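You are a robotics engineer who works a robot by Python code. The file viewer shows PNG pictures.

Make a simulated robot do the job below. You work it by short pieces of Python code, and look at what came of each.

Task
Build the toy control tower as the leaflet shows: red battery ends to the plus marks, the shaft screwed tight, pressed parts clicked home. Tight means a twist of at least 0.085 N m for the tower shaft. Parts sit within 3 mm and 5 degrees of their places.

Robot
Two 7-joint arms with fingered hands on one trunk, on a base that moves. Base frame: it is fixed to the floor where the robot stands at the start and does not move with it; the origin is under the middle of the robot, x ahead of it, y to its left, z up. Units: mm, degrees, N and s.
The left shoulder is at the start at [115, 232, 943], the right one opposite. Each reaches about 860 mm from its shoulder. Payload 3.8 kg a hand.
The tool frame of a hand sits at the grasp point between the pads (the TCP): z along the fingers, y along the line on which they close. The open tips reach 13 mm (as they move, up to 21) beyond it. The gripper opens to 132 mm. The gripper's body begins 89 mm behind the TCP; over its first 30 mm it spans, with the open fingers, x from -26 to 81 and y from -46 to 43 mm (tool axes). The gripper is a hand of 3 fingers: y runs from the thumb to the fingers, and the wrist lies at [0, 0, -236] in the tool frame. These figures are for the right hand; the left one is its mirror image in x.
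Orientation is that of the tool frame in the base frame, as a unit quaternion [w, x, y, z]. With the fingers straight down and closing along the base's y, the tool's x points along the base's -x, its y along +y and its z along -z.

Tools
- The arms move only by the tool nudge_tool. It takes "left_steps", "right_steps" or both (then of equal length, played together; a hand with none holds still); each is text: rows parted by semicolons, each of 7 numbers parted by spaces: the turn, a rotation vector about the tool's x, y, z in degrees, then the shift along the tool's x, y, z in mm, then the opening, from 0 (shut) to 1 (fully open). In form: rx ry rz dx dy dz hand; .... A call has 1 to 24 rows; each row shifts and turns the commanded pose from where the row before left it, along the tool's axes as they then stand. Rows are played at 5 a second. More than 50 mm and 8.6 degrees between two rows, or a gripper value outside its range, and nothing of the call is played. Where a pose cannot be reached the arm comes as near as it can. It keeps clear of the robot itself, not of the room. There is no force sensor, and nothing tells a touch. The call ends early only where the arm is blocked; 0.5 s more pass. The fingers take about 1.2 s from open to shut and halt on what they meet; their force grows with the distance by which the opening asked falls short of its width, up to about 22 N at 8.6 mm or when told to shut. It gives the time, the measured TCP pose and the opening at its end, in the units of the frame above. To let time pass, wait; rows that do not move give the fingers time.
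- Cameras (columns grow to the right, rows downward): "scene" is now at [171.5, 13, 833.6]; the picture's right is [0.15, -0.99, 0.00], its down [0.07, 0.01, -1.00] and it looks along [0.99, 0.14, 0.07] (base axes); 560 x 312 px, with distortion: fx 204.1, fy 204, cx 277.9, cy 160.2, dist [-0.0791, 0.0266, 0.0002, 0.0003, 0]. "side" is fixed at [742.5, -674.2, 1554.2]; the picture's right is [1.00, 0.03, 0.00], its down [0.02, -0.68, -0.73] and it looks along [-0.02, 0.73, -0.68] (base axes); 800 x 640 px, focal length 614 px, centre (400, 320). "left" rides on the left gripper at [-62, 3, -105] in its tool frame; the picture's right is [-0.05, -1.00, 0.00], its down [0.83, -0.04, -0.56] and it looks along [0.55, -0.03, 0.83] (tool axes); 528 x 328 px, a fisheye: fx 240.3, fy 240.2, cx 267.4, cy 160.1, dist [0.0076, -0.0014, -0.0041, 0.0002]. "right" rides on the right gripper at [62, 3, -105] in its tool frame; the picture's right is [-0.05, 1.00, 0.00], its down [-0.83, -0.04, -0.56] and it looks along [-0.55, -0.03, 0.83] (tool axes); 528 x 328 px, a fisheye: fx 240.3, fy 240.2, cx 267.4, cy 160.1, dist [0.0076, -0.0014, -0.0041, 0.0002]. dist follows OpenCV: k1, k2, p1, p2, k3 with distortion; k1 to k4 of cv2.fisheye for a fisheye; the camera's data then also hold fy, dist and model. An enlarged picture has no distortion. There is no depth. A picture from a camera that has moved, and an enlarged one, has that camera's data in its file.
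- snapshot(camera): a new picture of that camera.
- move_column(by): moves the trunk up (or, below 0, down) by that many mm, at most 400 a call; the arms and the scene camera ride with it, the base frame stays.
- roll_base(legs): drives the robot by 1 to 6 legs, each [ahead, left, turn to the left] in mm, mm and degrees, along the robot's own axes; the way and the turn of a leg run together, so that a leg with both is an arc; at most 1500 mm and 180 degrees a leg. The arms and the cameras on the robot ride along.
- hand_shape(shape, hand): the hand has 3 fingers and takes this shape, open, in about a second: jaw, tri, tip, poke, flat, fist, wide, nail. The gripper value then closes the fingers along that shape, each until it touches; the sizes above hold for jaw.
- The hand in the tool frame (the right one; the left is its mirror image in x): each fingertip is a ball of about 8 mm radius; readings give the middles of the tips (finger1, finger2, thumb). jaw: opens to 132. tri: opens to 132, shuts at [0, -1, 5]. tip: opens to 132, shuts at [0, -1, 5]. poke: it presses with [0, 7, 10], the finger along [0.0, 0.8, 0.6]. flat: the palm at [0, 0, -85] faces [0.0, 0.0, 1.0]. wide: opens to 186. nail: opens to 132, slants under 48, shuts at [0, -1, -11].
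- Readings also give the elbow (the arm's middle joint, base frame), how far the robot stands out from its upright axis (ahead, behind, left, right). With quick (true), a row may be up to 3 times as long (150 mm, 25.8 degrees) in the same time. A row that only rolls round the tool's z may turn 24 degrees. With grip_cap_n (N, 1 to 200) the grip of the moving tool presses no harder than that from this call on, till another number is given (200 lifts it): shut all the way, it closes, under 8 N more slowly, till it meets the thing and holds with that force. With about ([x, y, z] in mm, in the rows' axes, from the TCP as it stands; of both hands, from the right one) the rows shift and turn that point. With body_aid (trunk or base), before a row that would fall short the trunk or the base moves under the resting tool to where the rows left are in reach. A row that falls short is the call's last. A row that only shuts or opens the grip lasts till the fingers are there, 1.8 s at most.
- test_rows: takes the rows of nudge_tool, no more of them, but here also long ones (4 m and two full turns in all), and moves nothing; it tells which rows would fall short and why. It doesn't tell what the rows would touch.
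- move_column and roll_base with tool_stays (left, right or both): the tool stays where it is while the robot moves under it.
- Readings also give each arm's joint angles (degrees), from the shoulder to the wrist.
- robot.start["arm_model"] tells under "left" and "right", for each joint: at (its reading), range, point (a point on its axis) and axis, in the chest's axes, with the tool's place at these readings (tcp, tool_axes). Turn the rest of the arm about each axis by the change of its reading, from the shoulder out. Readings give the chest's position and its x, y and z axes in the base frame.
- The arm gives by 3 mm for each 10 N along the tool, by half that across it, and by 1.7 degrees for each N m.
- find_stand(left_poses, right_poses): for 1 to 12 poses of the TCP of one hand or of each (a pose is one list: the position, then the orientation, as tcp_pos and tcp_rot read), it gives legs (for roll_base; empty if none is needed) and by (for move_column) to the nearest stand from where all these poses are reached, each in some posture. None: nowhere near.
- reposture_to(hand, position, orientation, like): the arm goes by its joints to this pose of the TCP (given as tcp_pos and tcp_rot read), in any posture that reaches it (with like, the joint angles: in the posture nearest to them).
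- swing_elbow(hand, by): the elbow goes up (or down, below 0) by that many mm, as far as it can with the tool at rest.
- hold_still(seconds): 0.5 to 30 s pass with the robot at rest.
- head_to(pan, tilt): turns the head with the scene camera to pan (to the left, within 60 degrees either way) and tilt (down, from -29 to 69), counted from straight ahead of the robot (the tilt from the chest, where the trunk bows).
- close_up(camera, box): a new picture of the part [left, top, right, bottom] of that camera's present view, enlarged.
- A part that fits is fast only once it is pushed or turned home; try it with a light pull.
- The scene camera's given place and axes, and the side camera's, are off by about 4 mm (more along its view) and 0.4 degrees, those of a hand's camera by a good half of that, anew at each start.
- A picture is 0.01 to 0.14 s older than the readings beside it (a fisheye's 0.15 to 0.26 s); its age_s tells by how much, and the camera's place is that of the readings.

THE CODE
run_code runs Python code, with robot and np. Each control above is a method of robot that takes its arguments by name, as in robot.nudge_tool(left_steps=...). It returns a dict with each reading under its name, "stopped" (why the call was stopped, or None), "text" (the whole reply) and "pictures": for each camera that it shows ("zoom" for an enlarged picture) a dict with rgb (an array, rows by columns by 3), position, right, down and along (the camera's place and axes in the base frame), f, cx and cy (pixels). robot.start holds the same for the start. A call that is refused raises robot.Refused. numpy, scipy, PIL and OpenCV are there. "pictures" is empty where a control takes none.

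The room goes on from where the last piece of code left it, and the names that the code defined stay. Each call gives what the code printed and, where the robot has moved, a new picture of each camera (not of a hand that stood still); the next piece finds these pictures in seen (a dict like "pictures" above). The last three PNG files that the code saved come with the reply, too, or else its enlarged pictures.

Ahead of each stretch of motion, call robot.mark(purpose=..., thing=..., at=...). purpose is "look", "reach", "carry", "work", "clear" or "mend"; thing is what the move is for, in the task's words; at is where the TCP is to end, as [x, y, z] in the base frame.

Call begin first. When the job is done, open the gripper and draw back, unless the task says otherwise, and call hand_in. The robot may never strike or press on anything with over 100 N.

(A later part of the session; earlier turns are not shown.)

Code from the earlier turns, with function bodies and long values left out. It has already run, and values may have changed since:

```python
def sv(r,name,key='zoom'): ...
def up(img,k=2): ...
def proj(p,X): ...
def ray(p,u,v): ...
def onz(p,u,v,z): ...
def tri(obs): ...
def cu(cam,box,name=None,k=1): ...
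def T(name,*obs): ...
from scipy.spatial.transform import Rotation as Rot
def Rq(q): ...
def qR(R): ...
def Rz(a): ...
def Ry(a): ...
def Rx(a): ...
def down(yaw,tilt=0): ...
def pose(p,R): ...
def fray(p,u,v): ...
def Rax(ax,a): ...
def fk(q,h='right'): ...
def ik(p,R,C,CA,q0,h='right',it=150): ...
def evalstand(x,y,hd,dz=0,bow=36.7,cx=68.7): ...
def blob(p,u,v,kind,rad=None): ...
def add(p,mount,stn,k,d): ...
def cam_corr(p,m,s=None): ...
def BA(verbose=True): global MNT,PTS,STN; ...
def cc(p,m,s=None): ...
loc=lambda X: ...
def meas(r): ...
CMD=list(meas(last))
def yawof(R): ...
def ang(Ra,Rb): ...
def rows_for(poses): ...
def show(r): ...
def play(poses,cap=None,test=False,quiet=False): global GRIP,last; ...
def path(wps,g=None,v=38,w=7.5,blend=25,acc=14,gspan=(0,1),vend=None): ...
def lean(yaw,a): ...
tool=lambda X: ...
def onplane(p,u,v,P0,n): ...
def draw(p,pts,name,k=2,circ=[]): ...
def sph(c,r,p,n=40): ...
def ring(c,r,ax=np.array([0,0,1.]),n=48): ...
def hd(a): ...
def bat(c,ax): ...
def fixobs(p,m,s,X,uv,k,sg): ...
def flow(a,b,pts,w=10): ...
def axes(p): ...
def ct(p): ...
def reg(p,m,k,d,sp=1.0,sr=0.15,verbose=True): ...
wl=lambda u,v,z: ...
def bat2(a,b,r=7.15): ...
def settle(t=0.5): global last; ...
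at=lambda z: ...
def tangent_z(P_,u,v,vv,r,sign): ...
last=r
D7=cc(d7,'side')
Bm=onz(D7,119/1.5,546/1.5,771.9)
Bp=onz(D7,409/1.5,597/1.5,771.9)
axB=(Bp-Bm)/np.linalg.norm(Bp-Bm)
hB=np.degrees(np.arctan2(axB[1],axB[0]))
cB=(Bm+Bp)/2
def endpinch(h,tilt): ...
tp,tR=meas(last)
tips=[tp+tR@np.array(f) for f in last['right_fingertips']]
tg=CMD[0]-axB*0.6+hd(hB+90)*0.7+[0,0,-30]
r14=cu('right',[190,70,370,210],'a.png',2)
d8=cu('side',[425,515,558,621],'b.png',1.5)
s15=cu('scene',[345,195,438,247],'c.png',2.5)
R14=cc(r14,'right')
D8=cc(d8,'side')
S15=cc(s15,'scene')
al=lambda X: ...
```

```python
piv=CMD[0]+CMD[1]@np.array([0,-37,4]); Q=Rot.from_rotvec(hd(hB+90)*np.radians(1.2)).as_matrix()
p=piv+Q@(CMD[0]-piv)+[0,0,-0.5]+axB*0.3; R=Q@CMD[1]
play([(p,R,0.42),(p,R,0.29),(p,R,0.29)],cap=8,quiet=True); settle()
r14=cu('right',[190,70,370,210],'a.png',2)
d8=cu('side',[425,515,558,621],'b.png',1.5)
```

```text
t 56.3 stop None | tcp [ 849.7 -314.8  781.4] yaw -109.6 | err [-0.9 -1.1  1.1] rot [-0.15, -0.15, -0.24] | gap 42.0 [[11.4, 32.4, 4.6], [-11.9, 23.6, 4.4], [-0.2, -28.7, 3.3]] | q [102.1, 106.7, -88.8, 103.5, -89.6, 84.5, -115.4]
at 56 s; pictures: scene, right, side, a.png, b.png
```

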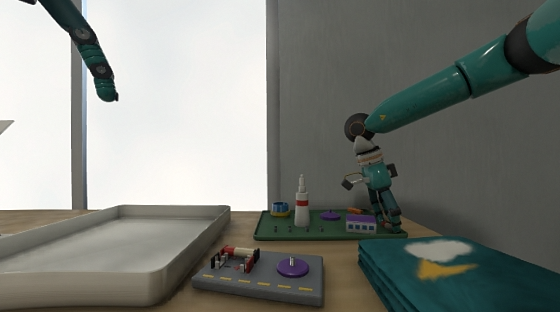

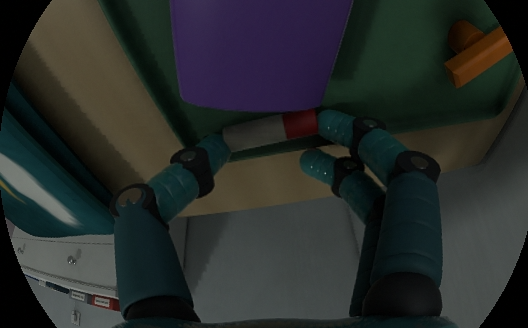

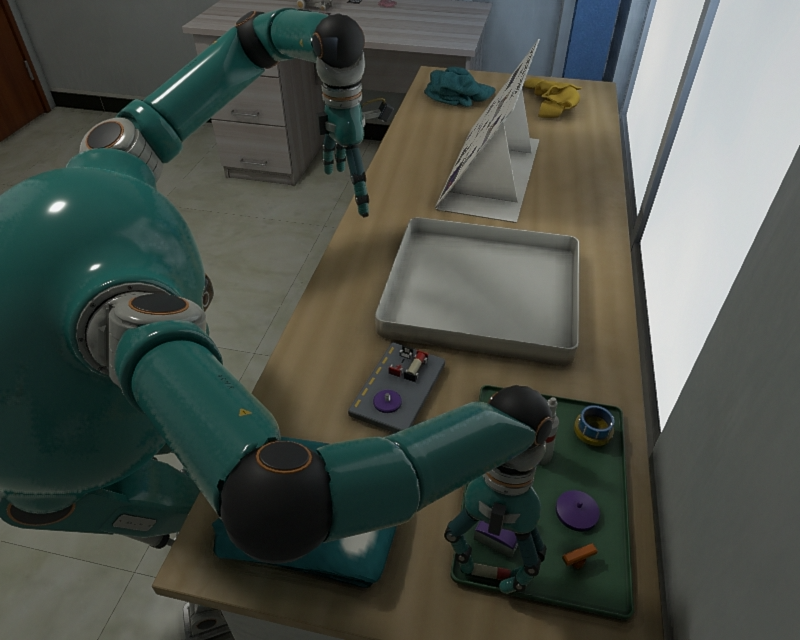

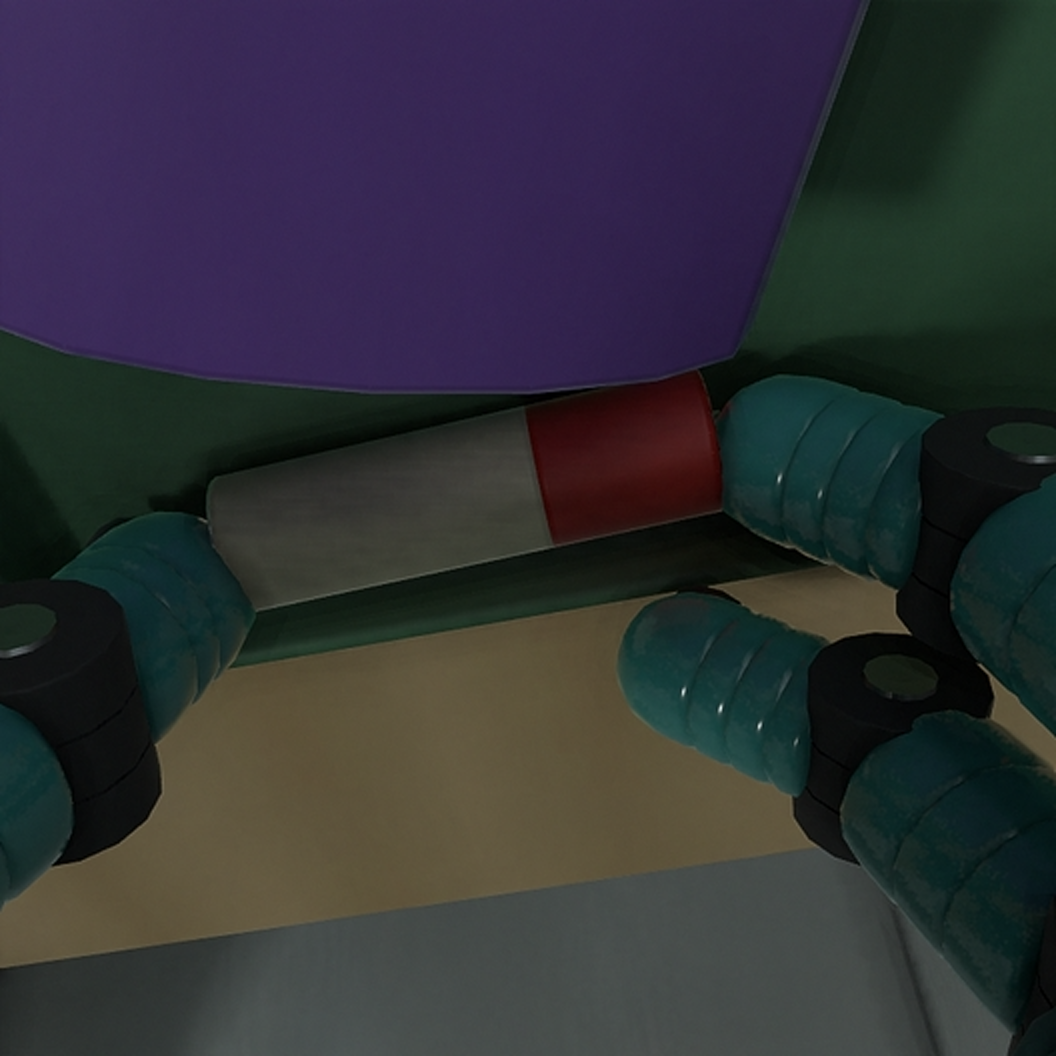

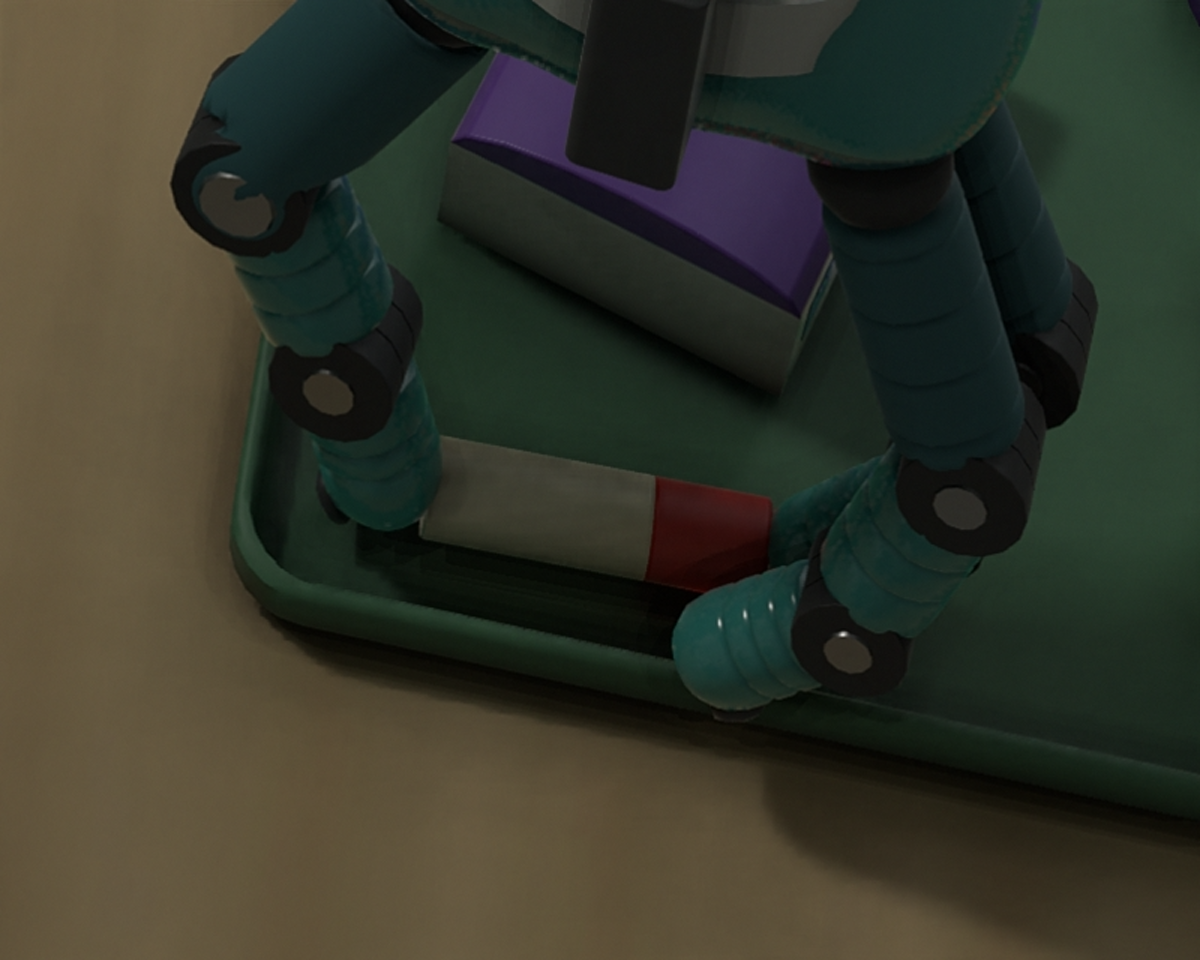

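```python
robot.mark(purpose='carry',thing='battery',at=[725.7,47.6,805])
p=CMD[0].copy(); R=CMD[1]
play([(p+[0,0,z],R,0.29) for z in (2,6,10)],quiet=True)
r15=cu('right',[190,70,370,210],'a.png',2)
settle(1.0)
r16=cu('right',[190,70,370,210],'b.png',2)
pts=np.array([(268,238),(106,244),(350,190),(275,270)],float)
print(flow(r14['rgb'],r15['rgb'],pts,8),flow(r15['rgb'],r16['rgb'],pts,8))
```

```text
t 58.3 stop None | tcp [ 850.  -315.5  793.2] yaw -109.6 | err [-0.6 -1.8  2.9] rot [-0.15, -0.15, -0.24] | gap 38.4 [[12.1, 27.1, 4.7], [-11.7, 26.7, 5.2], [0.5, -26.9, 4.2]] | q [102.8, 107.4, -87.8, 103.6, -89.2, 86.1, -116.0]
[[9.97, -29.6], [-22.41, -49.04], [10.36, -26.91], [158.08, 43.08]] [[6.18, -22.22], [0.09, 0.91], [-0.67, -0.89], [-4.52, -0.16]]
at 58 s; pictures: scene, right, side, a.png, b.png
```

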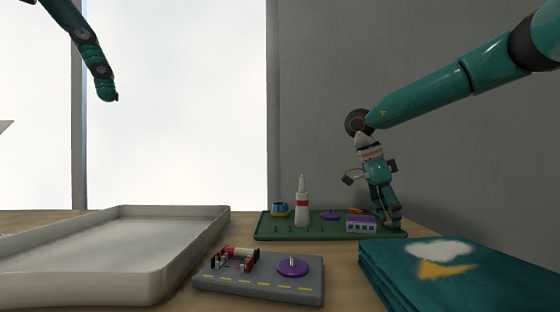

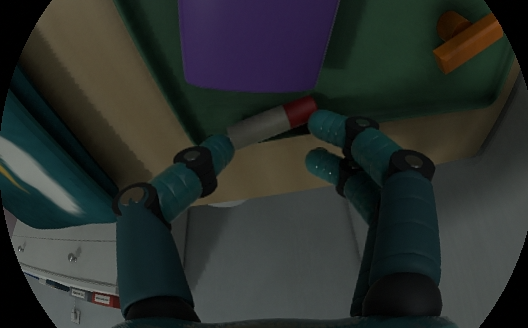

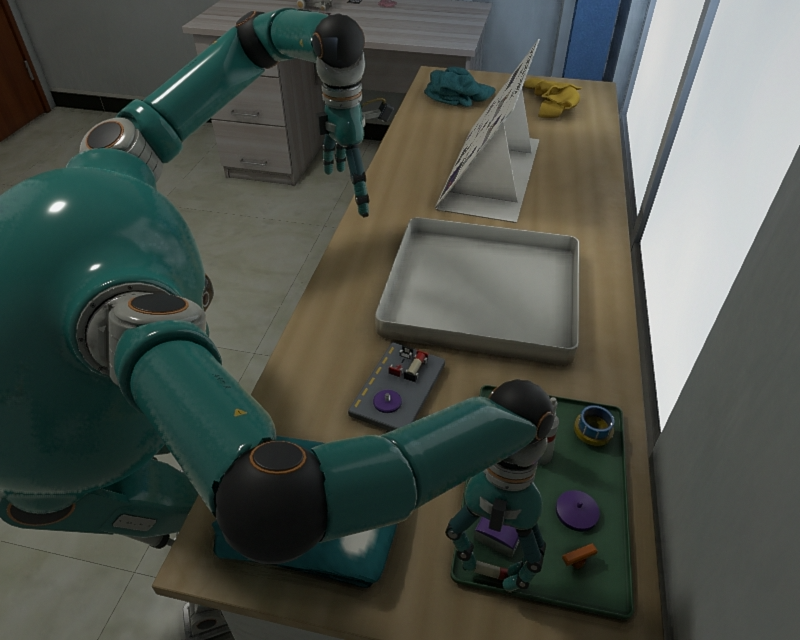

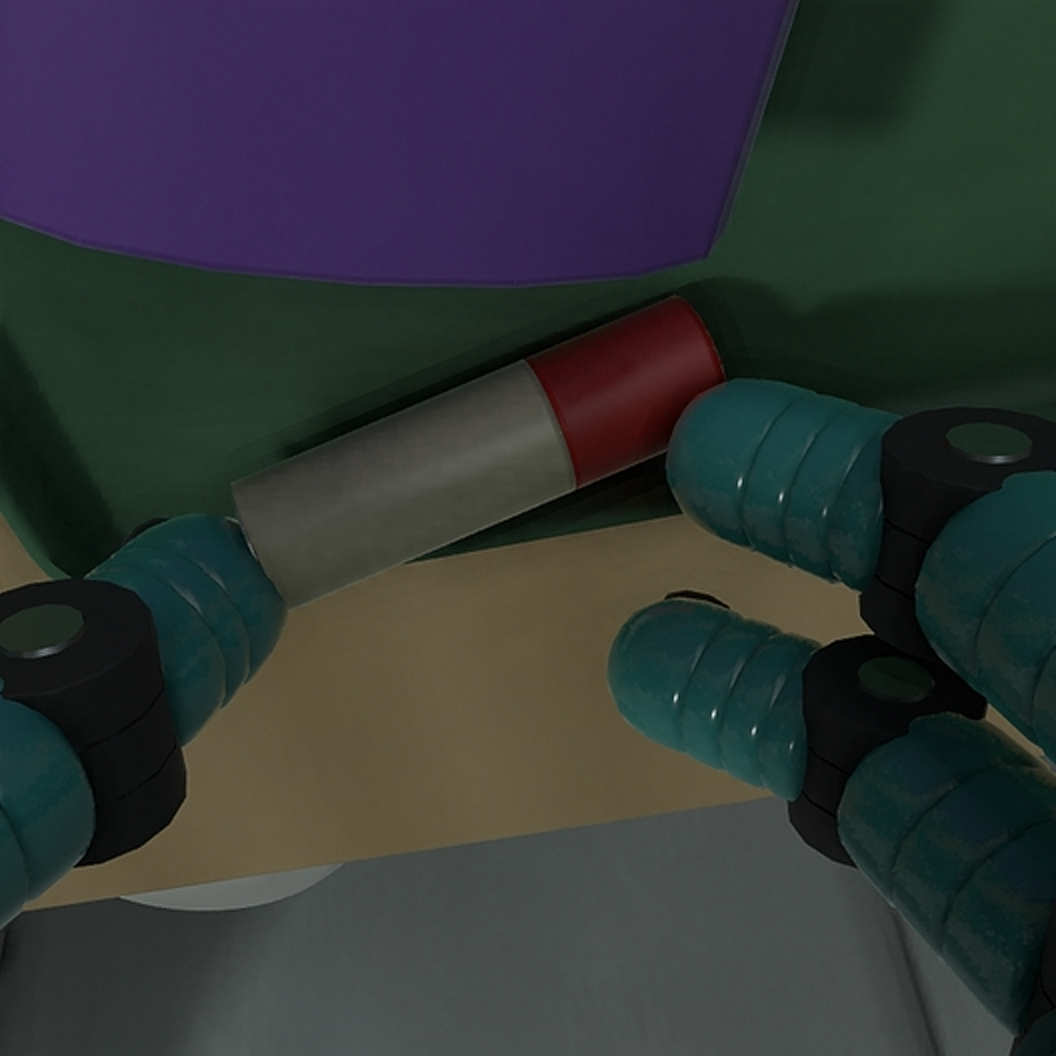

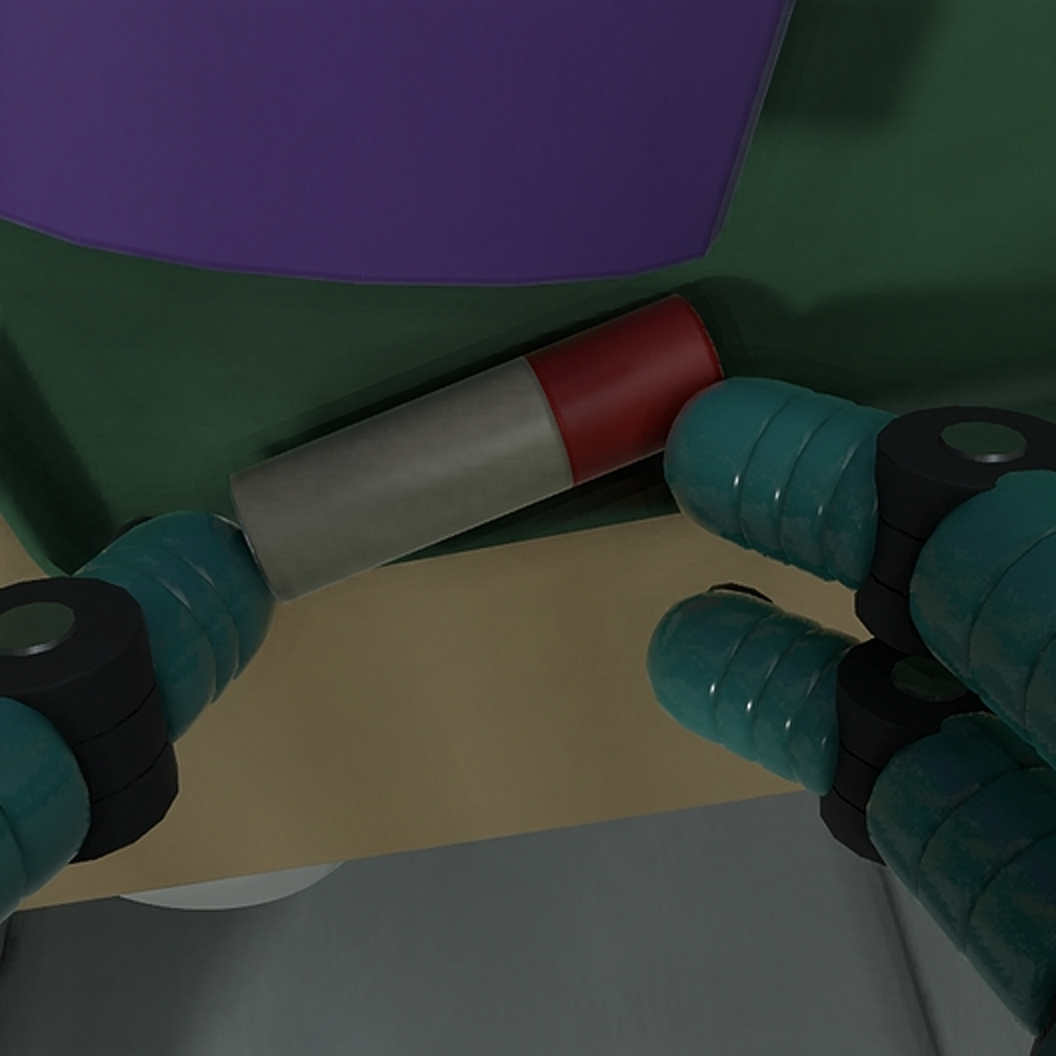

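```python
d8=cu('side',[425,515,558,621],'b.png',1.5)
s15=cu('scene',[345,195,438,247],'c.png',2.5)
```

```text
at 58 s; pictures: b.png, c.png
```

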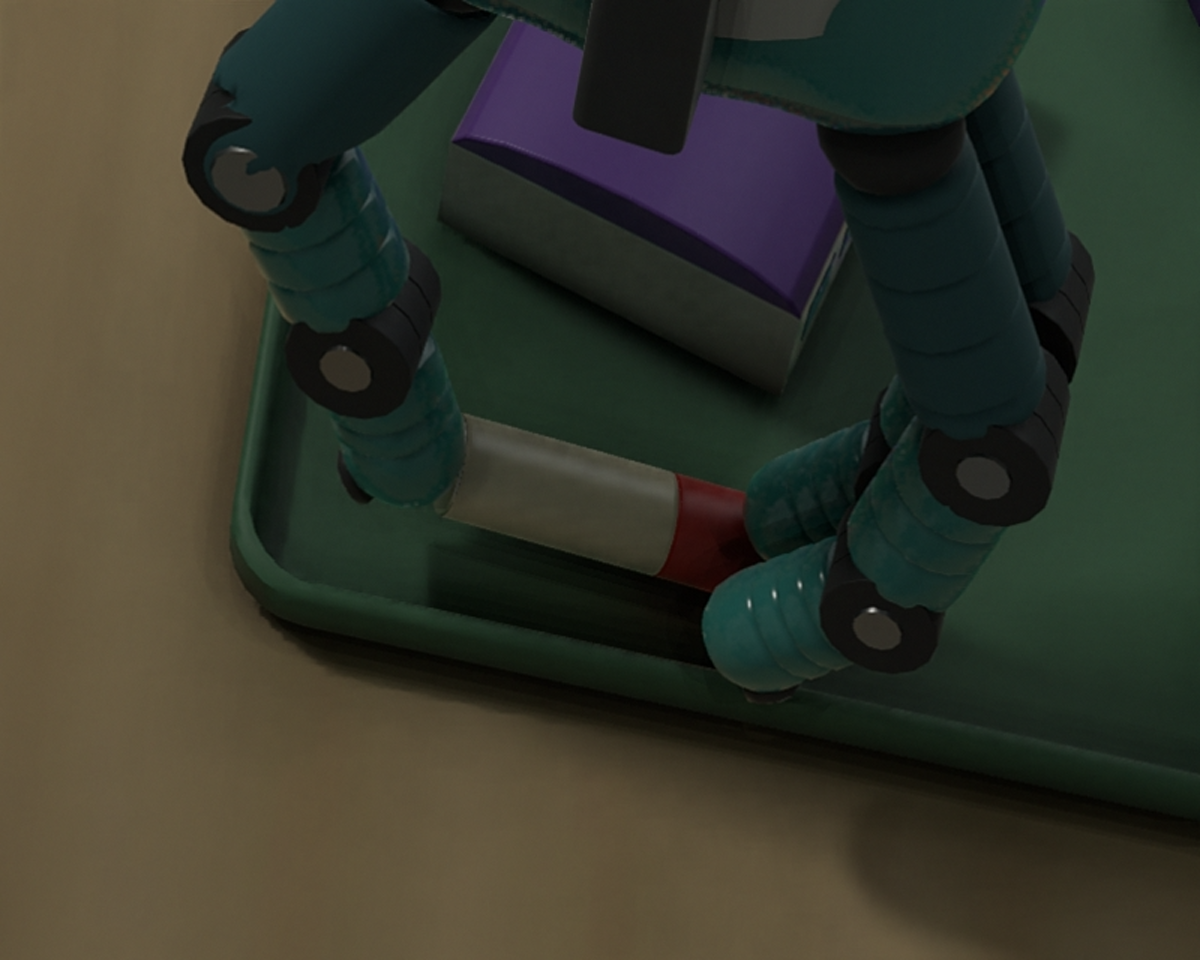

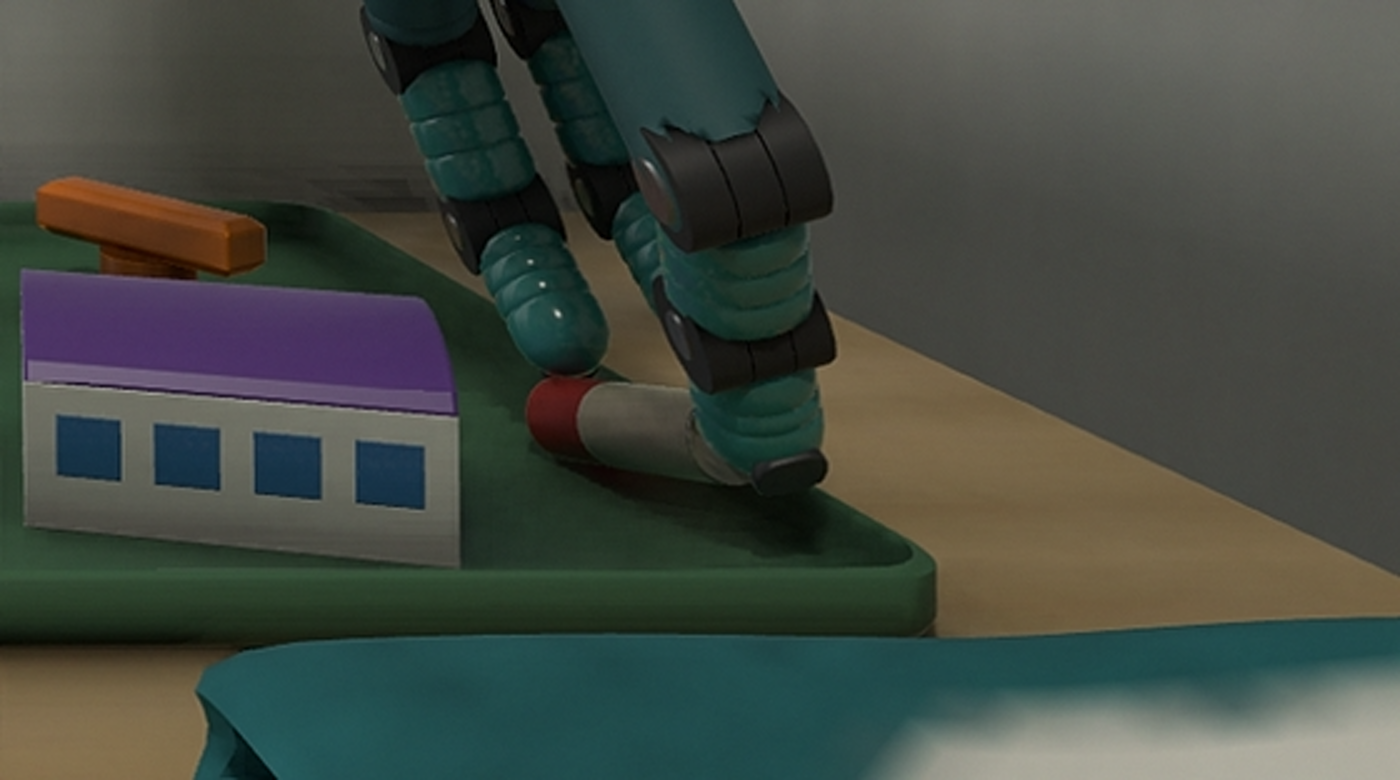

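```python
for uv in [(801,463),(839,524),(1071,416),(1033,356)]: print('radar',onz(D7,uv[0]/1.5,uv[1]/1.5,785))
robot.mark(purpose='mend',thing='battery',at=[853,-315,782])
p=CMD[0].copy(); R=CMD[1]
play([(p+axB*1+[0,0,-1.5],R,0.37),(p+axB*2.5+[0,0,-5],R,0.43),(p+axB*3.5+[0,0,-8.5],R,0.43),(p+axB*3.5+[0,0,-10],R,0.43)],quiet=True); settle()
r14=cu('right',[190,70,370,210],'a.png',2)
d8=cu('side',[425,515,558,621],'b.png',1.5)
s15=cu('scene',[345,195,438,247],'c.png',2.5)
```

```text
radar [ 944.8 -294.4  785. ]
radar [ 949.6 -305.1  785. ]
radar [ 993.3 -284.3  785. ]
radar [ 988.9 -273.4  785. ]
t 60.1 stop None | tcp [ 853.5 -313.6  782.6] yaw -109.4 | err [-0.5  0.6  2.3] rot [-0.25, -0.19, -0.07] | gap 57.2 [[12.2, 36.8, 5.3], [-11.7, 35.6, 5.1], [-0.1, -38.2, 3.7]] | q [101.8, 106.2, -88.2, 102.4, -89.5, 84.8, -116.0]
at 60 s; pictures: scene, right, side, a.png, b.png, c.png
```

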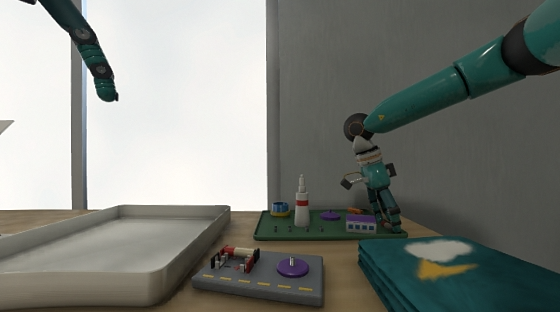

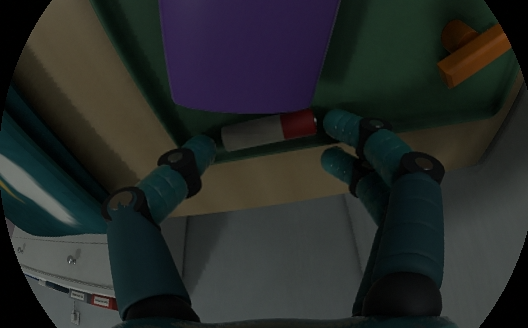

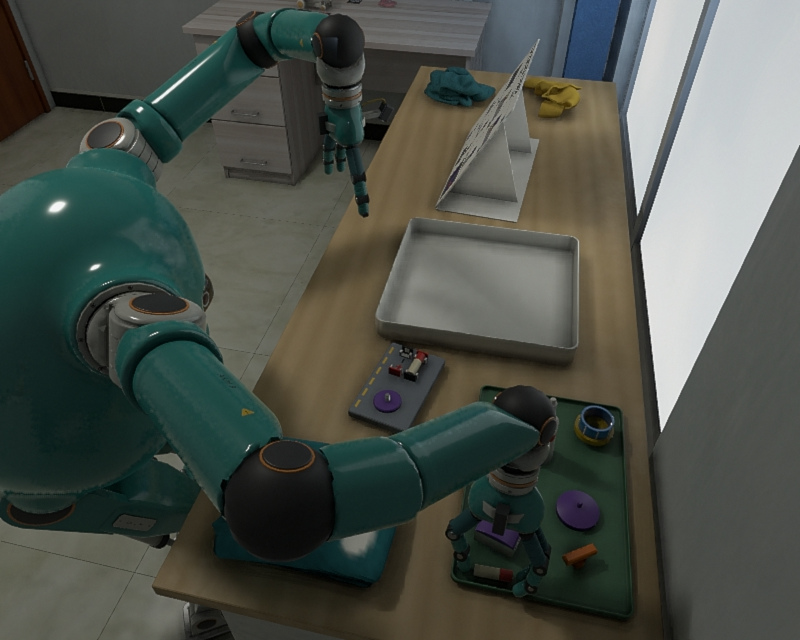

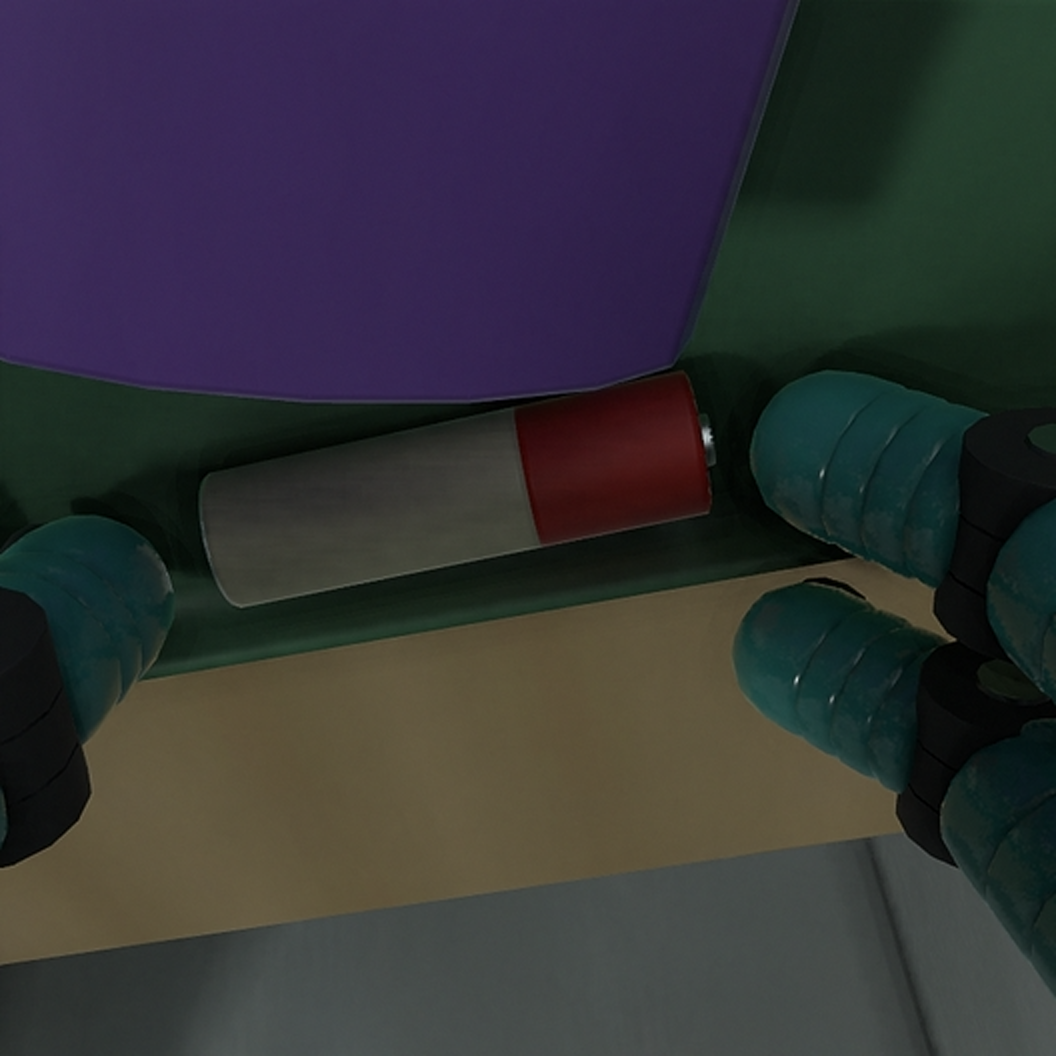

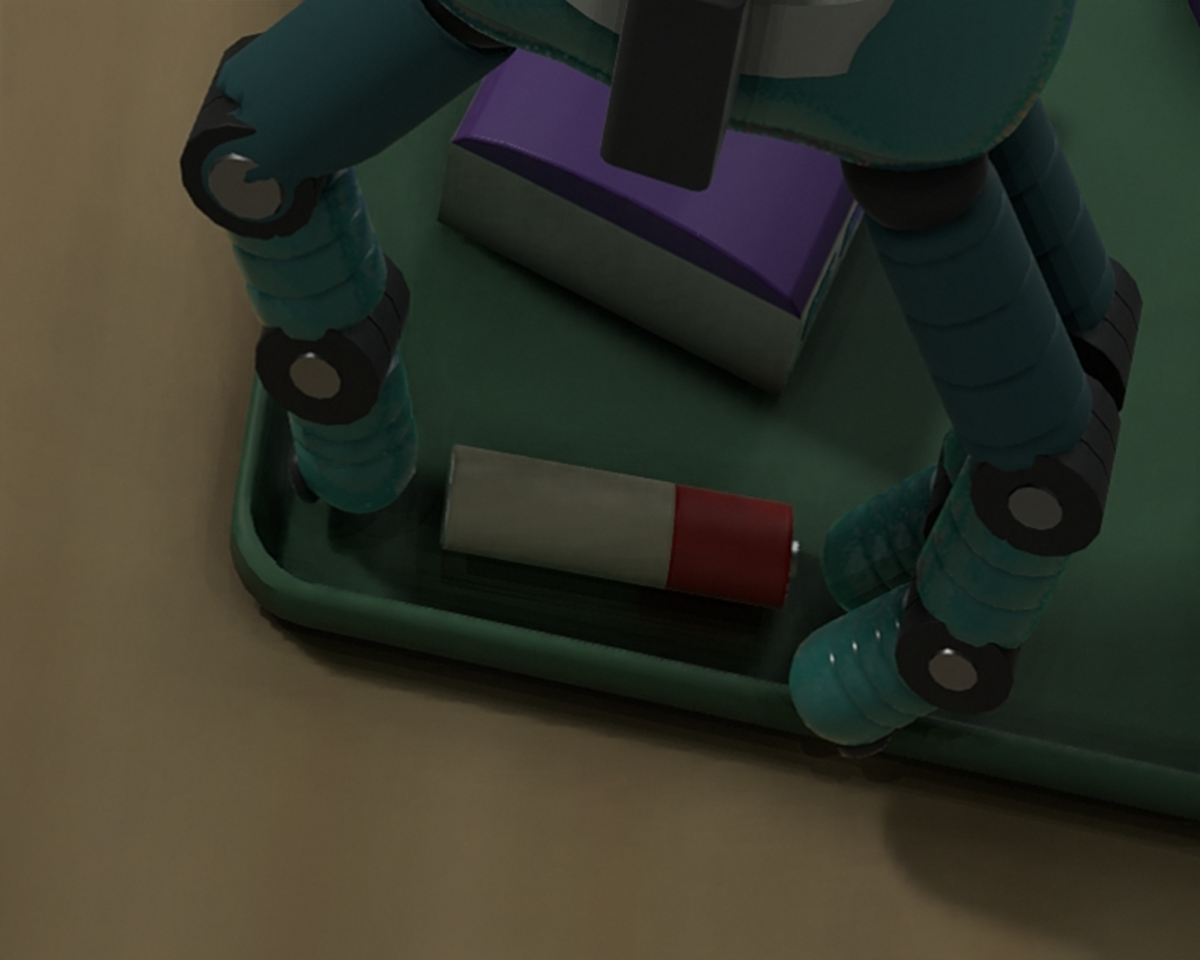

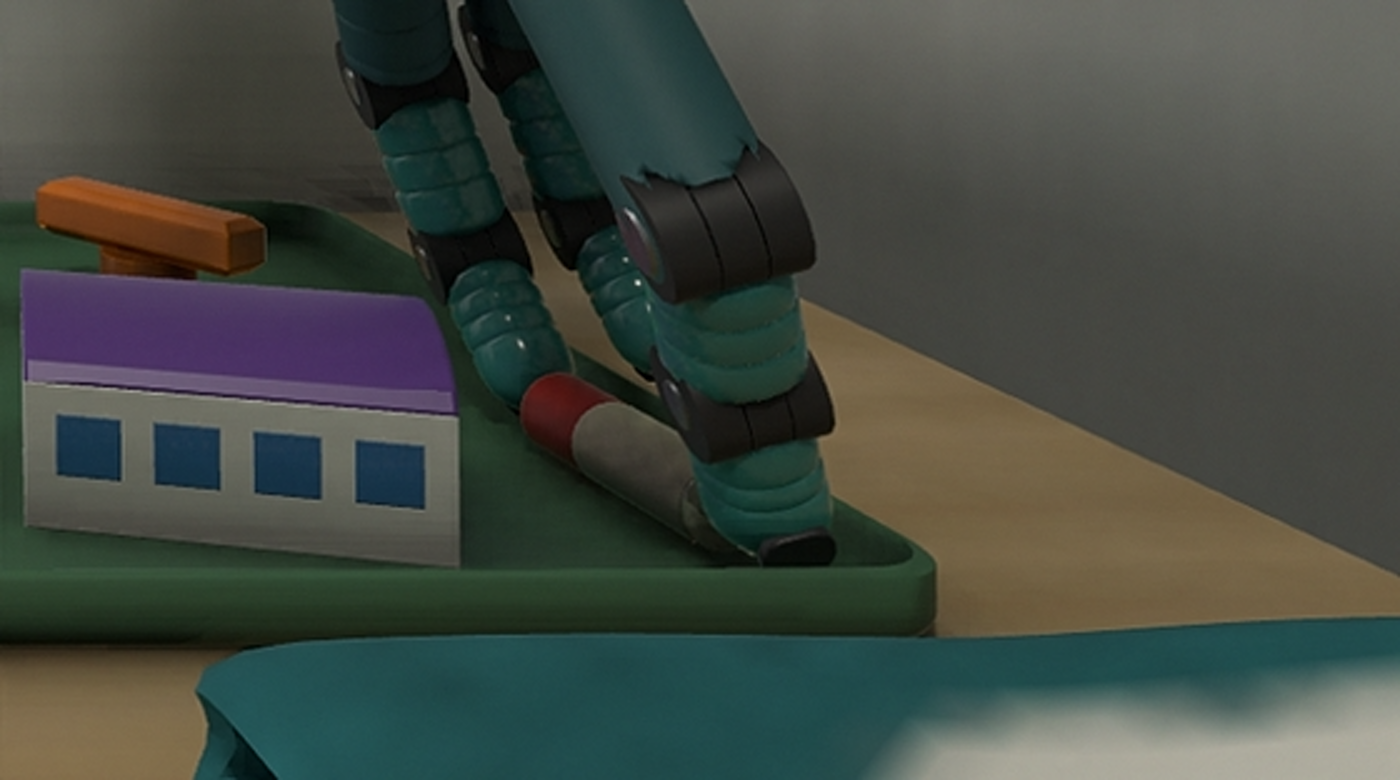

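```python
R14=cc(r14,'right'); D8=cc(d8,'side'); S15=cc(s15,'scene')
T('nail2',(D8,862/1.5,752/1.5),(S15,650/2.5,379/2.5))
Bm=onz(D8,449/1.5,498/1.5,771.9); Bp=onz(D8,798/1.5,559/1.5,771.9); cB=(Bm+Bp)/2; axB=(Bp-Bm)/np.linalg.norm(Bp-Bm); hB=np.degrees(np.arctan2(axB[1],axB[0])); print(cB,hB)
tp,tR=meas(last)
for f in last['right_fingertips']: print(al(tp+tR@np.array(f)))
print('th',al(T('',(R14,98/2,590/2),(D8,356/1.5,453/1.5))),'f1',al(T('',(R14,826/2,443/2),(D8,883/1.5,560/1.5))),'B-',al(T('',(R14,219/2,541/2),(D8,449/1.5,498/1.5))))
```

```text
nail2 [ 888.9 -341.5  772.9] [1.8 1.8]
[ 857.  -311.8  771.9] -8.457198011479202
[35.1  0.9  3.4]
[ 29.6 -21.1  10.9]
[-40.9   3.2   5.7]
 [ 819.2 -303.2  774.5] [0.2 0.2]
 [ 892.4 -315.9  773.5] [1.2 1.2]
 [ 831.9 -306.8  769.8] [0.7 0.7]
th [-38.7   2.9   2.6] f1 [35.6  1.1  1.6] B- [-25.6   1.3  -2.1]
at 60 s; pictures: none, as the robot has not moved
```

```python
def turn(p,R,piv,axis,deg):
    Q=Rot.from_rotvec(np.array(axis,float)*np.radians(deg)).as_matrix(); return piv+Q@(p-piv),Q@R
bias=tp-CMD[0]; cC=np.r_[(cB-bias)[:2],775.5-bias[2]]
p,R=turn(CMD[0],CMD[1],CMD[0]+CMD[1]@np.array([12,36,5]),hd(hB+90),-0.9)
p,R=turn(p,R,cC,axB,-1.5); p=p+axB*1.2-hd(hB+90)*0.6
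goal=np.array([899,-309,0])-np.r_[cB[:2],0]
robot.mark(purpose='mend',thing='battery',at=list(p+goal))
ps=[(p,R,0.43),(p,R,0.335)]
for f in (0.04,0.17,0.38,0.62,0.83,0.96,1):
    q,Rr=turn(p,R,cC,[0,0,1],-5.5*f); ps.append((q+goal*f,Rr,0.335))
play(ps,cap=3,quiet=True); settle()
r14=cu('right',[150,30,450,230],'a.png',2)
d8=cu('side',[455,500,615,620],'b.png',1.5)
```

```text
t 63.1 stop None | tcp [ 895.7 -311.4  782.5] yaw -115.2 | err [-1.1  0.4  2.7] rot [0.01, 0.01, -0.04] | gap 46.1 [[11.8, 32.2, 5.5], [-12.0, 29.1, 5.0], [0.5, -30.5, 4.5]] | q [101.8, 98.8, -86.8, 89.9, -89.2, 87.9, -115.6]
at 63 s; pictures: scene, right, side, a.png, b.png
```

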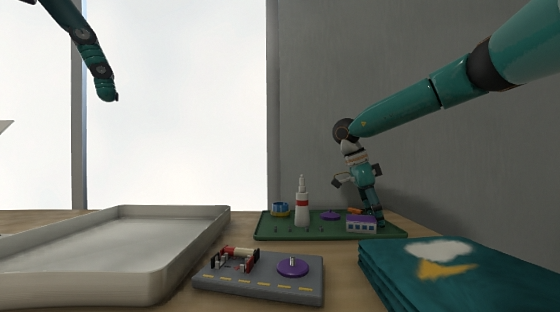

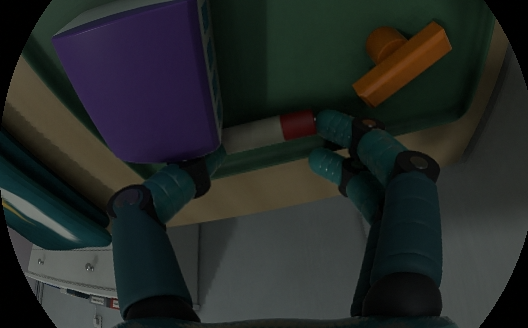

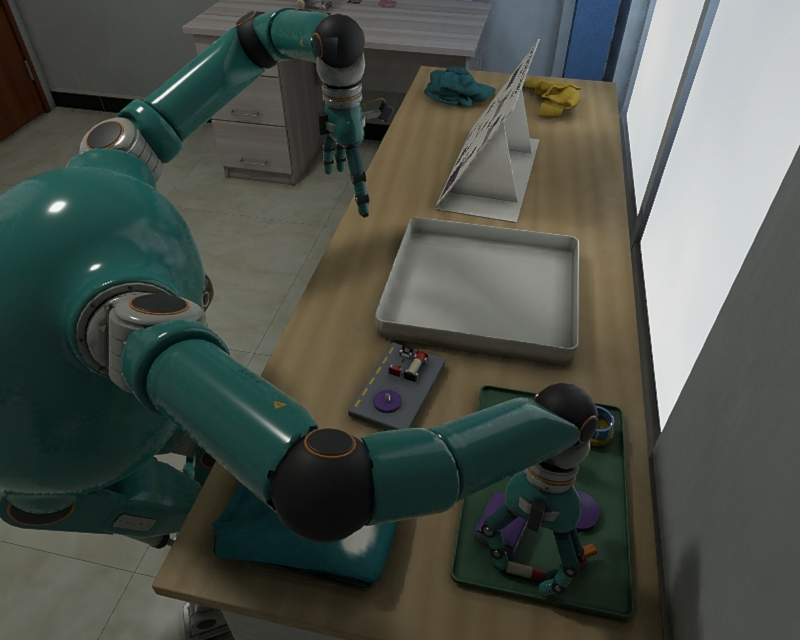

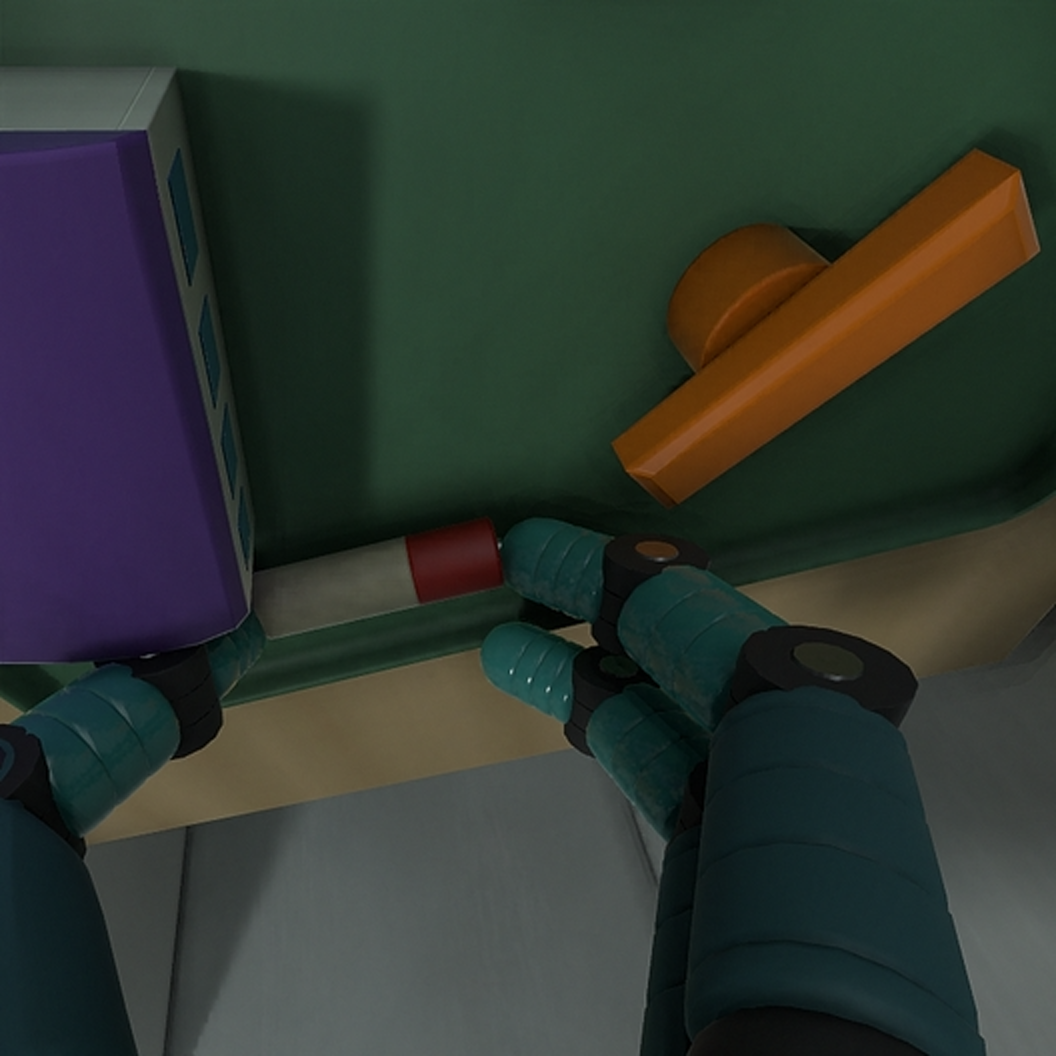

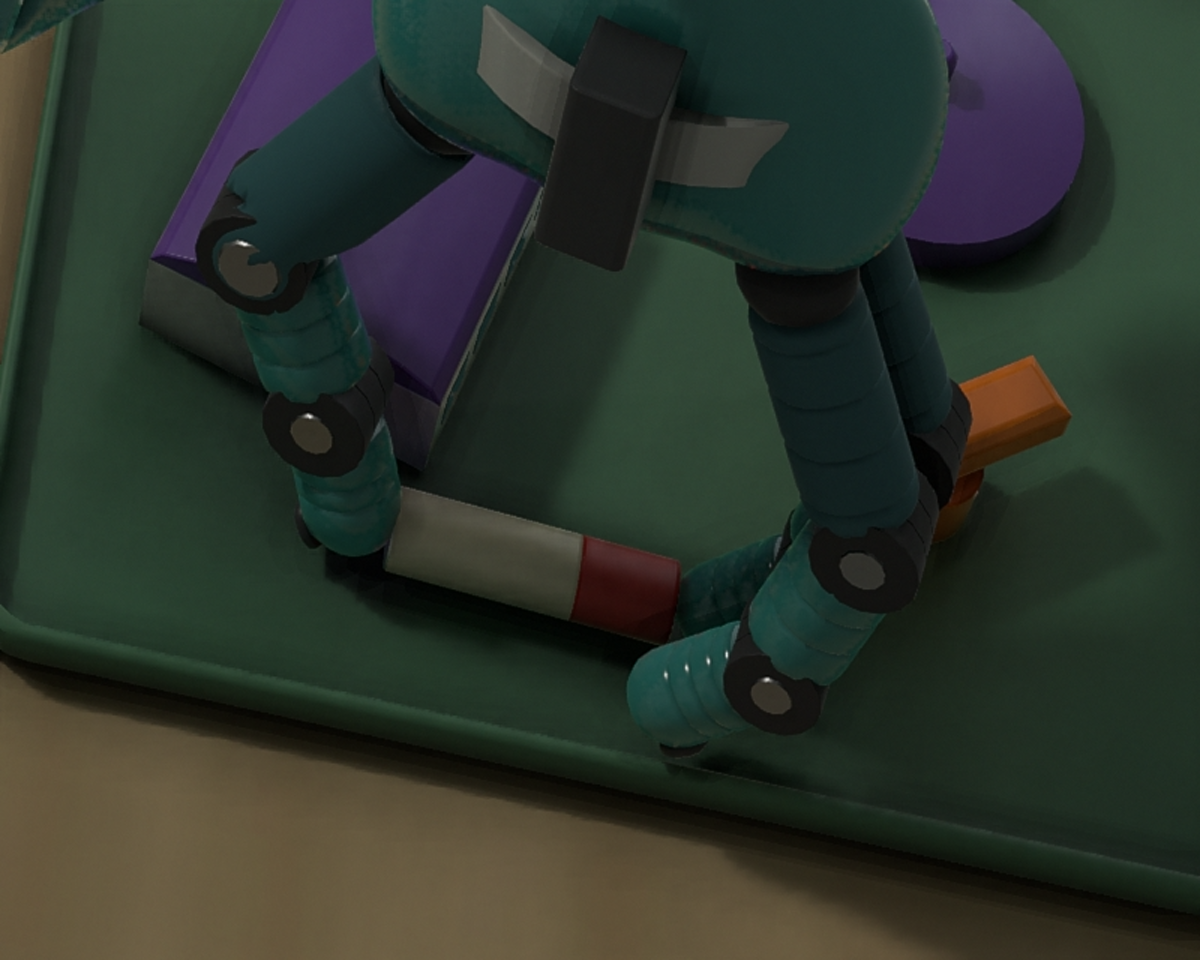

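```python
robot.mark(purpose='reach',thing='battery',at=[903,-309,763])
p=CMD[0].copy(); R=CMD[1]
GRIP=0.41
ps=[(p,R,0.41)]+path([(p+[0,-2,24],R),(np.array([900,-311,820.]),endpinch(-40,10)),(np.array([903,-309,822.]),down(166))],g=0.6,v=30,w=8.2,acc=16,blend=12,gspan=(0.25,1),vend=14)
print(len(ps)); play(ps,cap=8,quiet=True)
last=robot.hand_shape(shape='nail',hand='right'); GRIP=1.0; settle()
r14=cu('right',[170,20,370,200],'a.png',2)
d8=cu('side',[455,500,615,620],'b.png',1.5)
```

```text
14
t 68.3 stop None | tcp [ 902.5 -308.9  824.9] yaw 166.1 | err [-0.5  0.1  2.9] rot [-0.04, -0.34, 0.11] | gap 131.3 [[12.5, 73.9, 4.3], [-12.1, 73.8, 4.4], [-0.2, -75.0, 4.4]] | q [98.8, 109.4, -80.2, 89.3, -74.0, 78.2, -48.6]
at 68 s; pictures: scene, right, side, a.png, b.png
```

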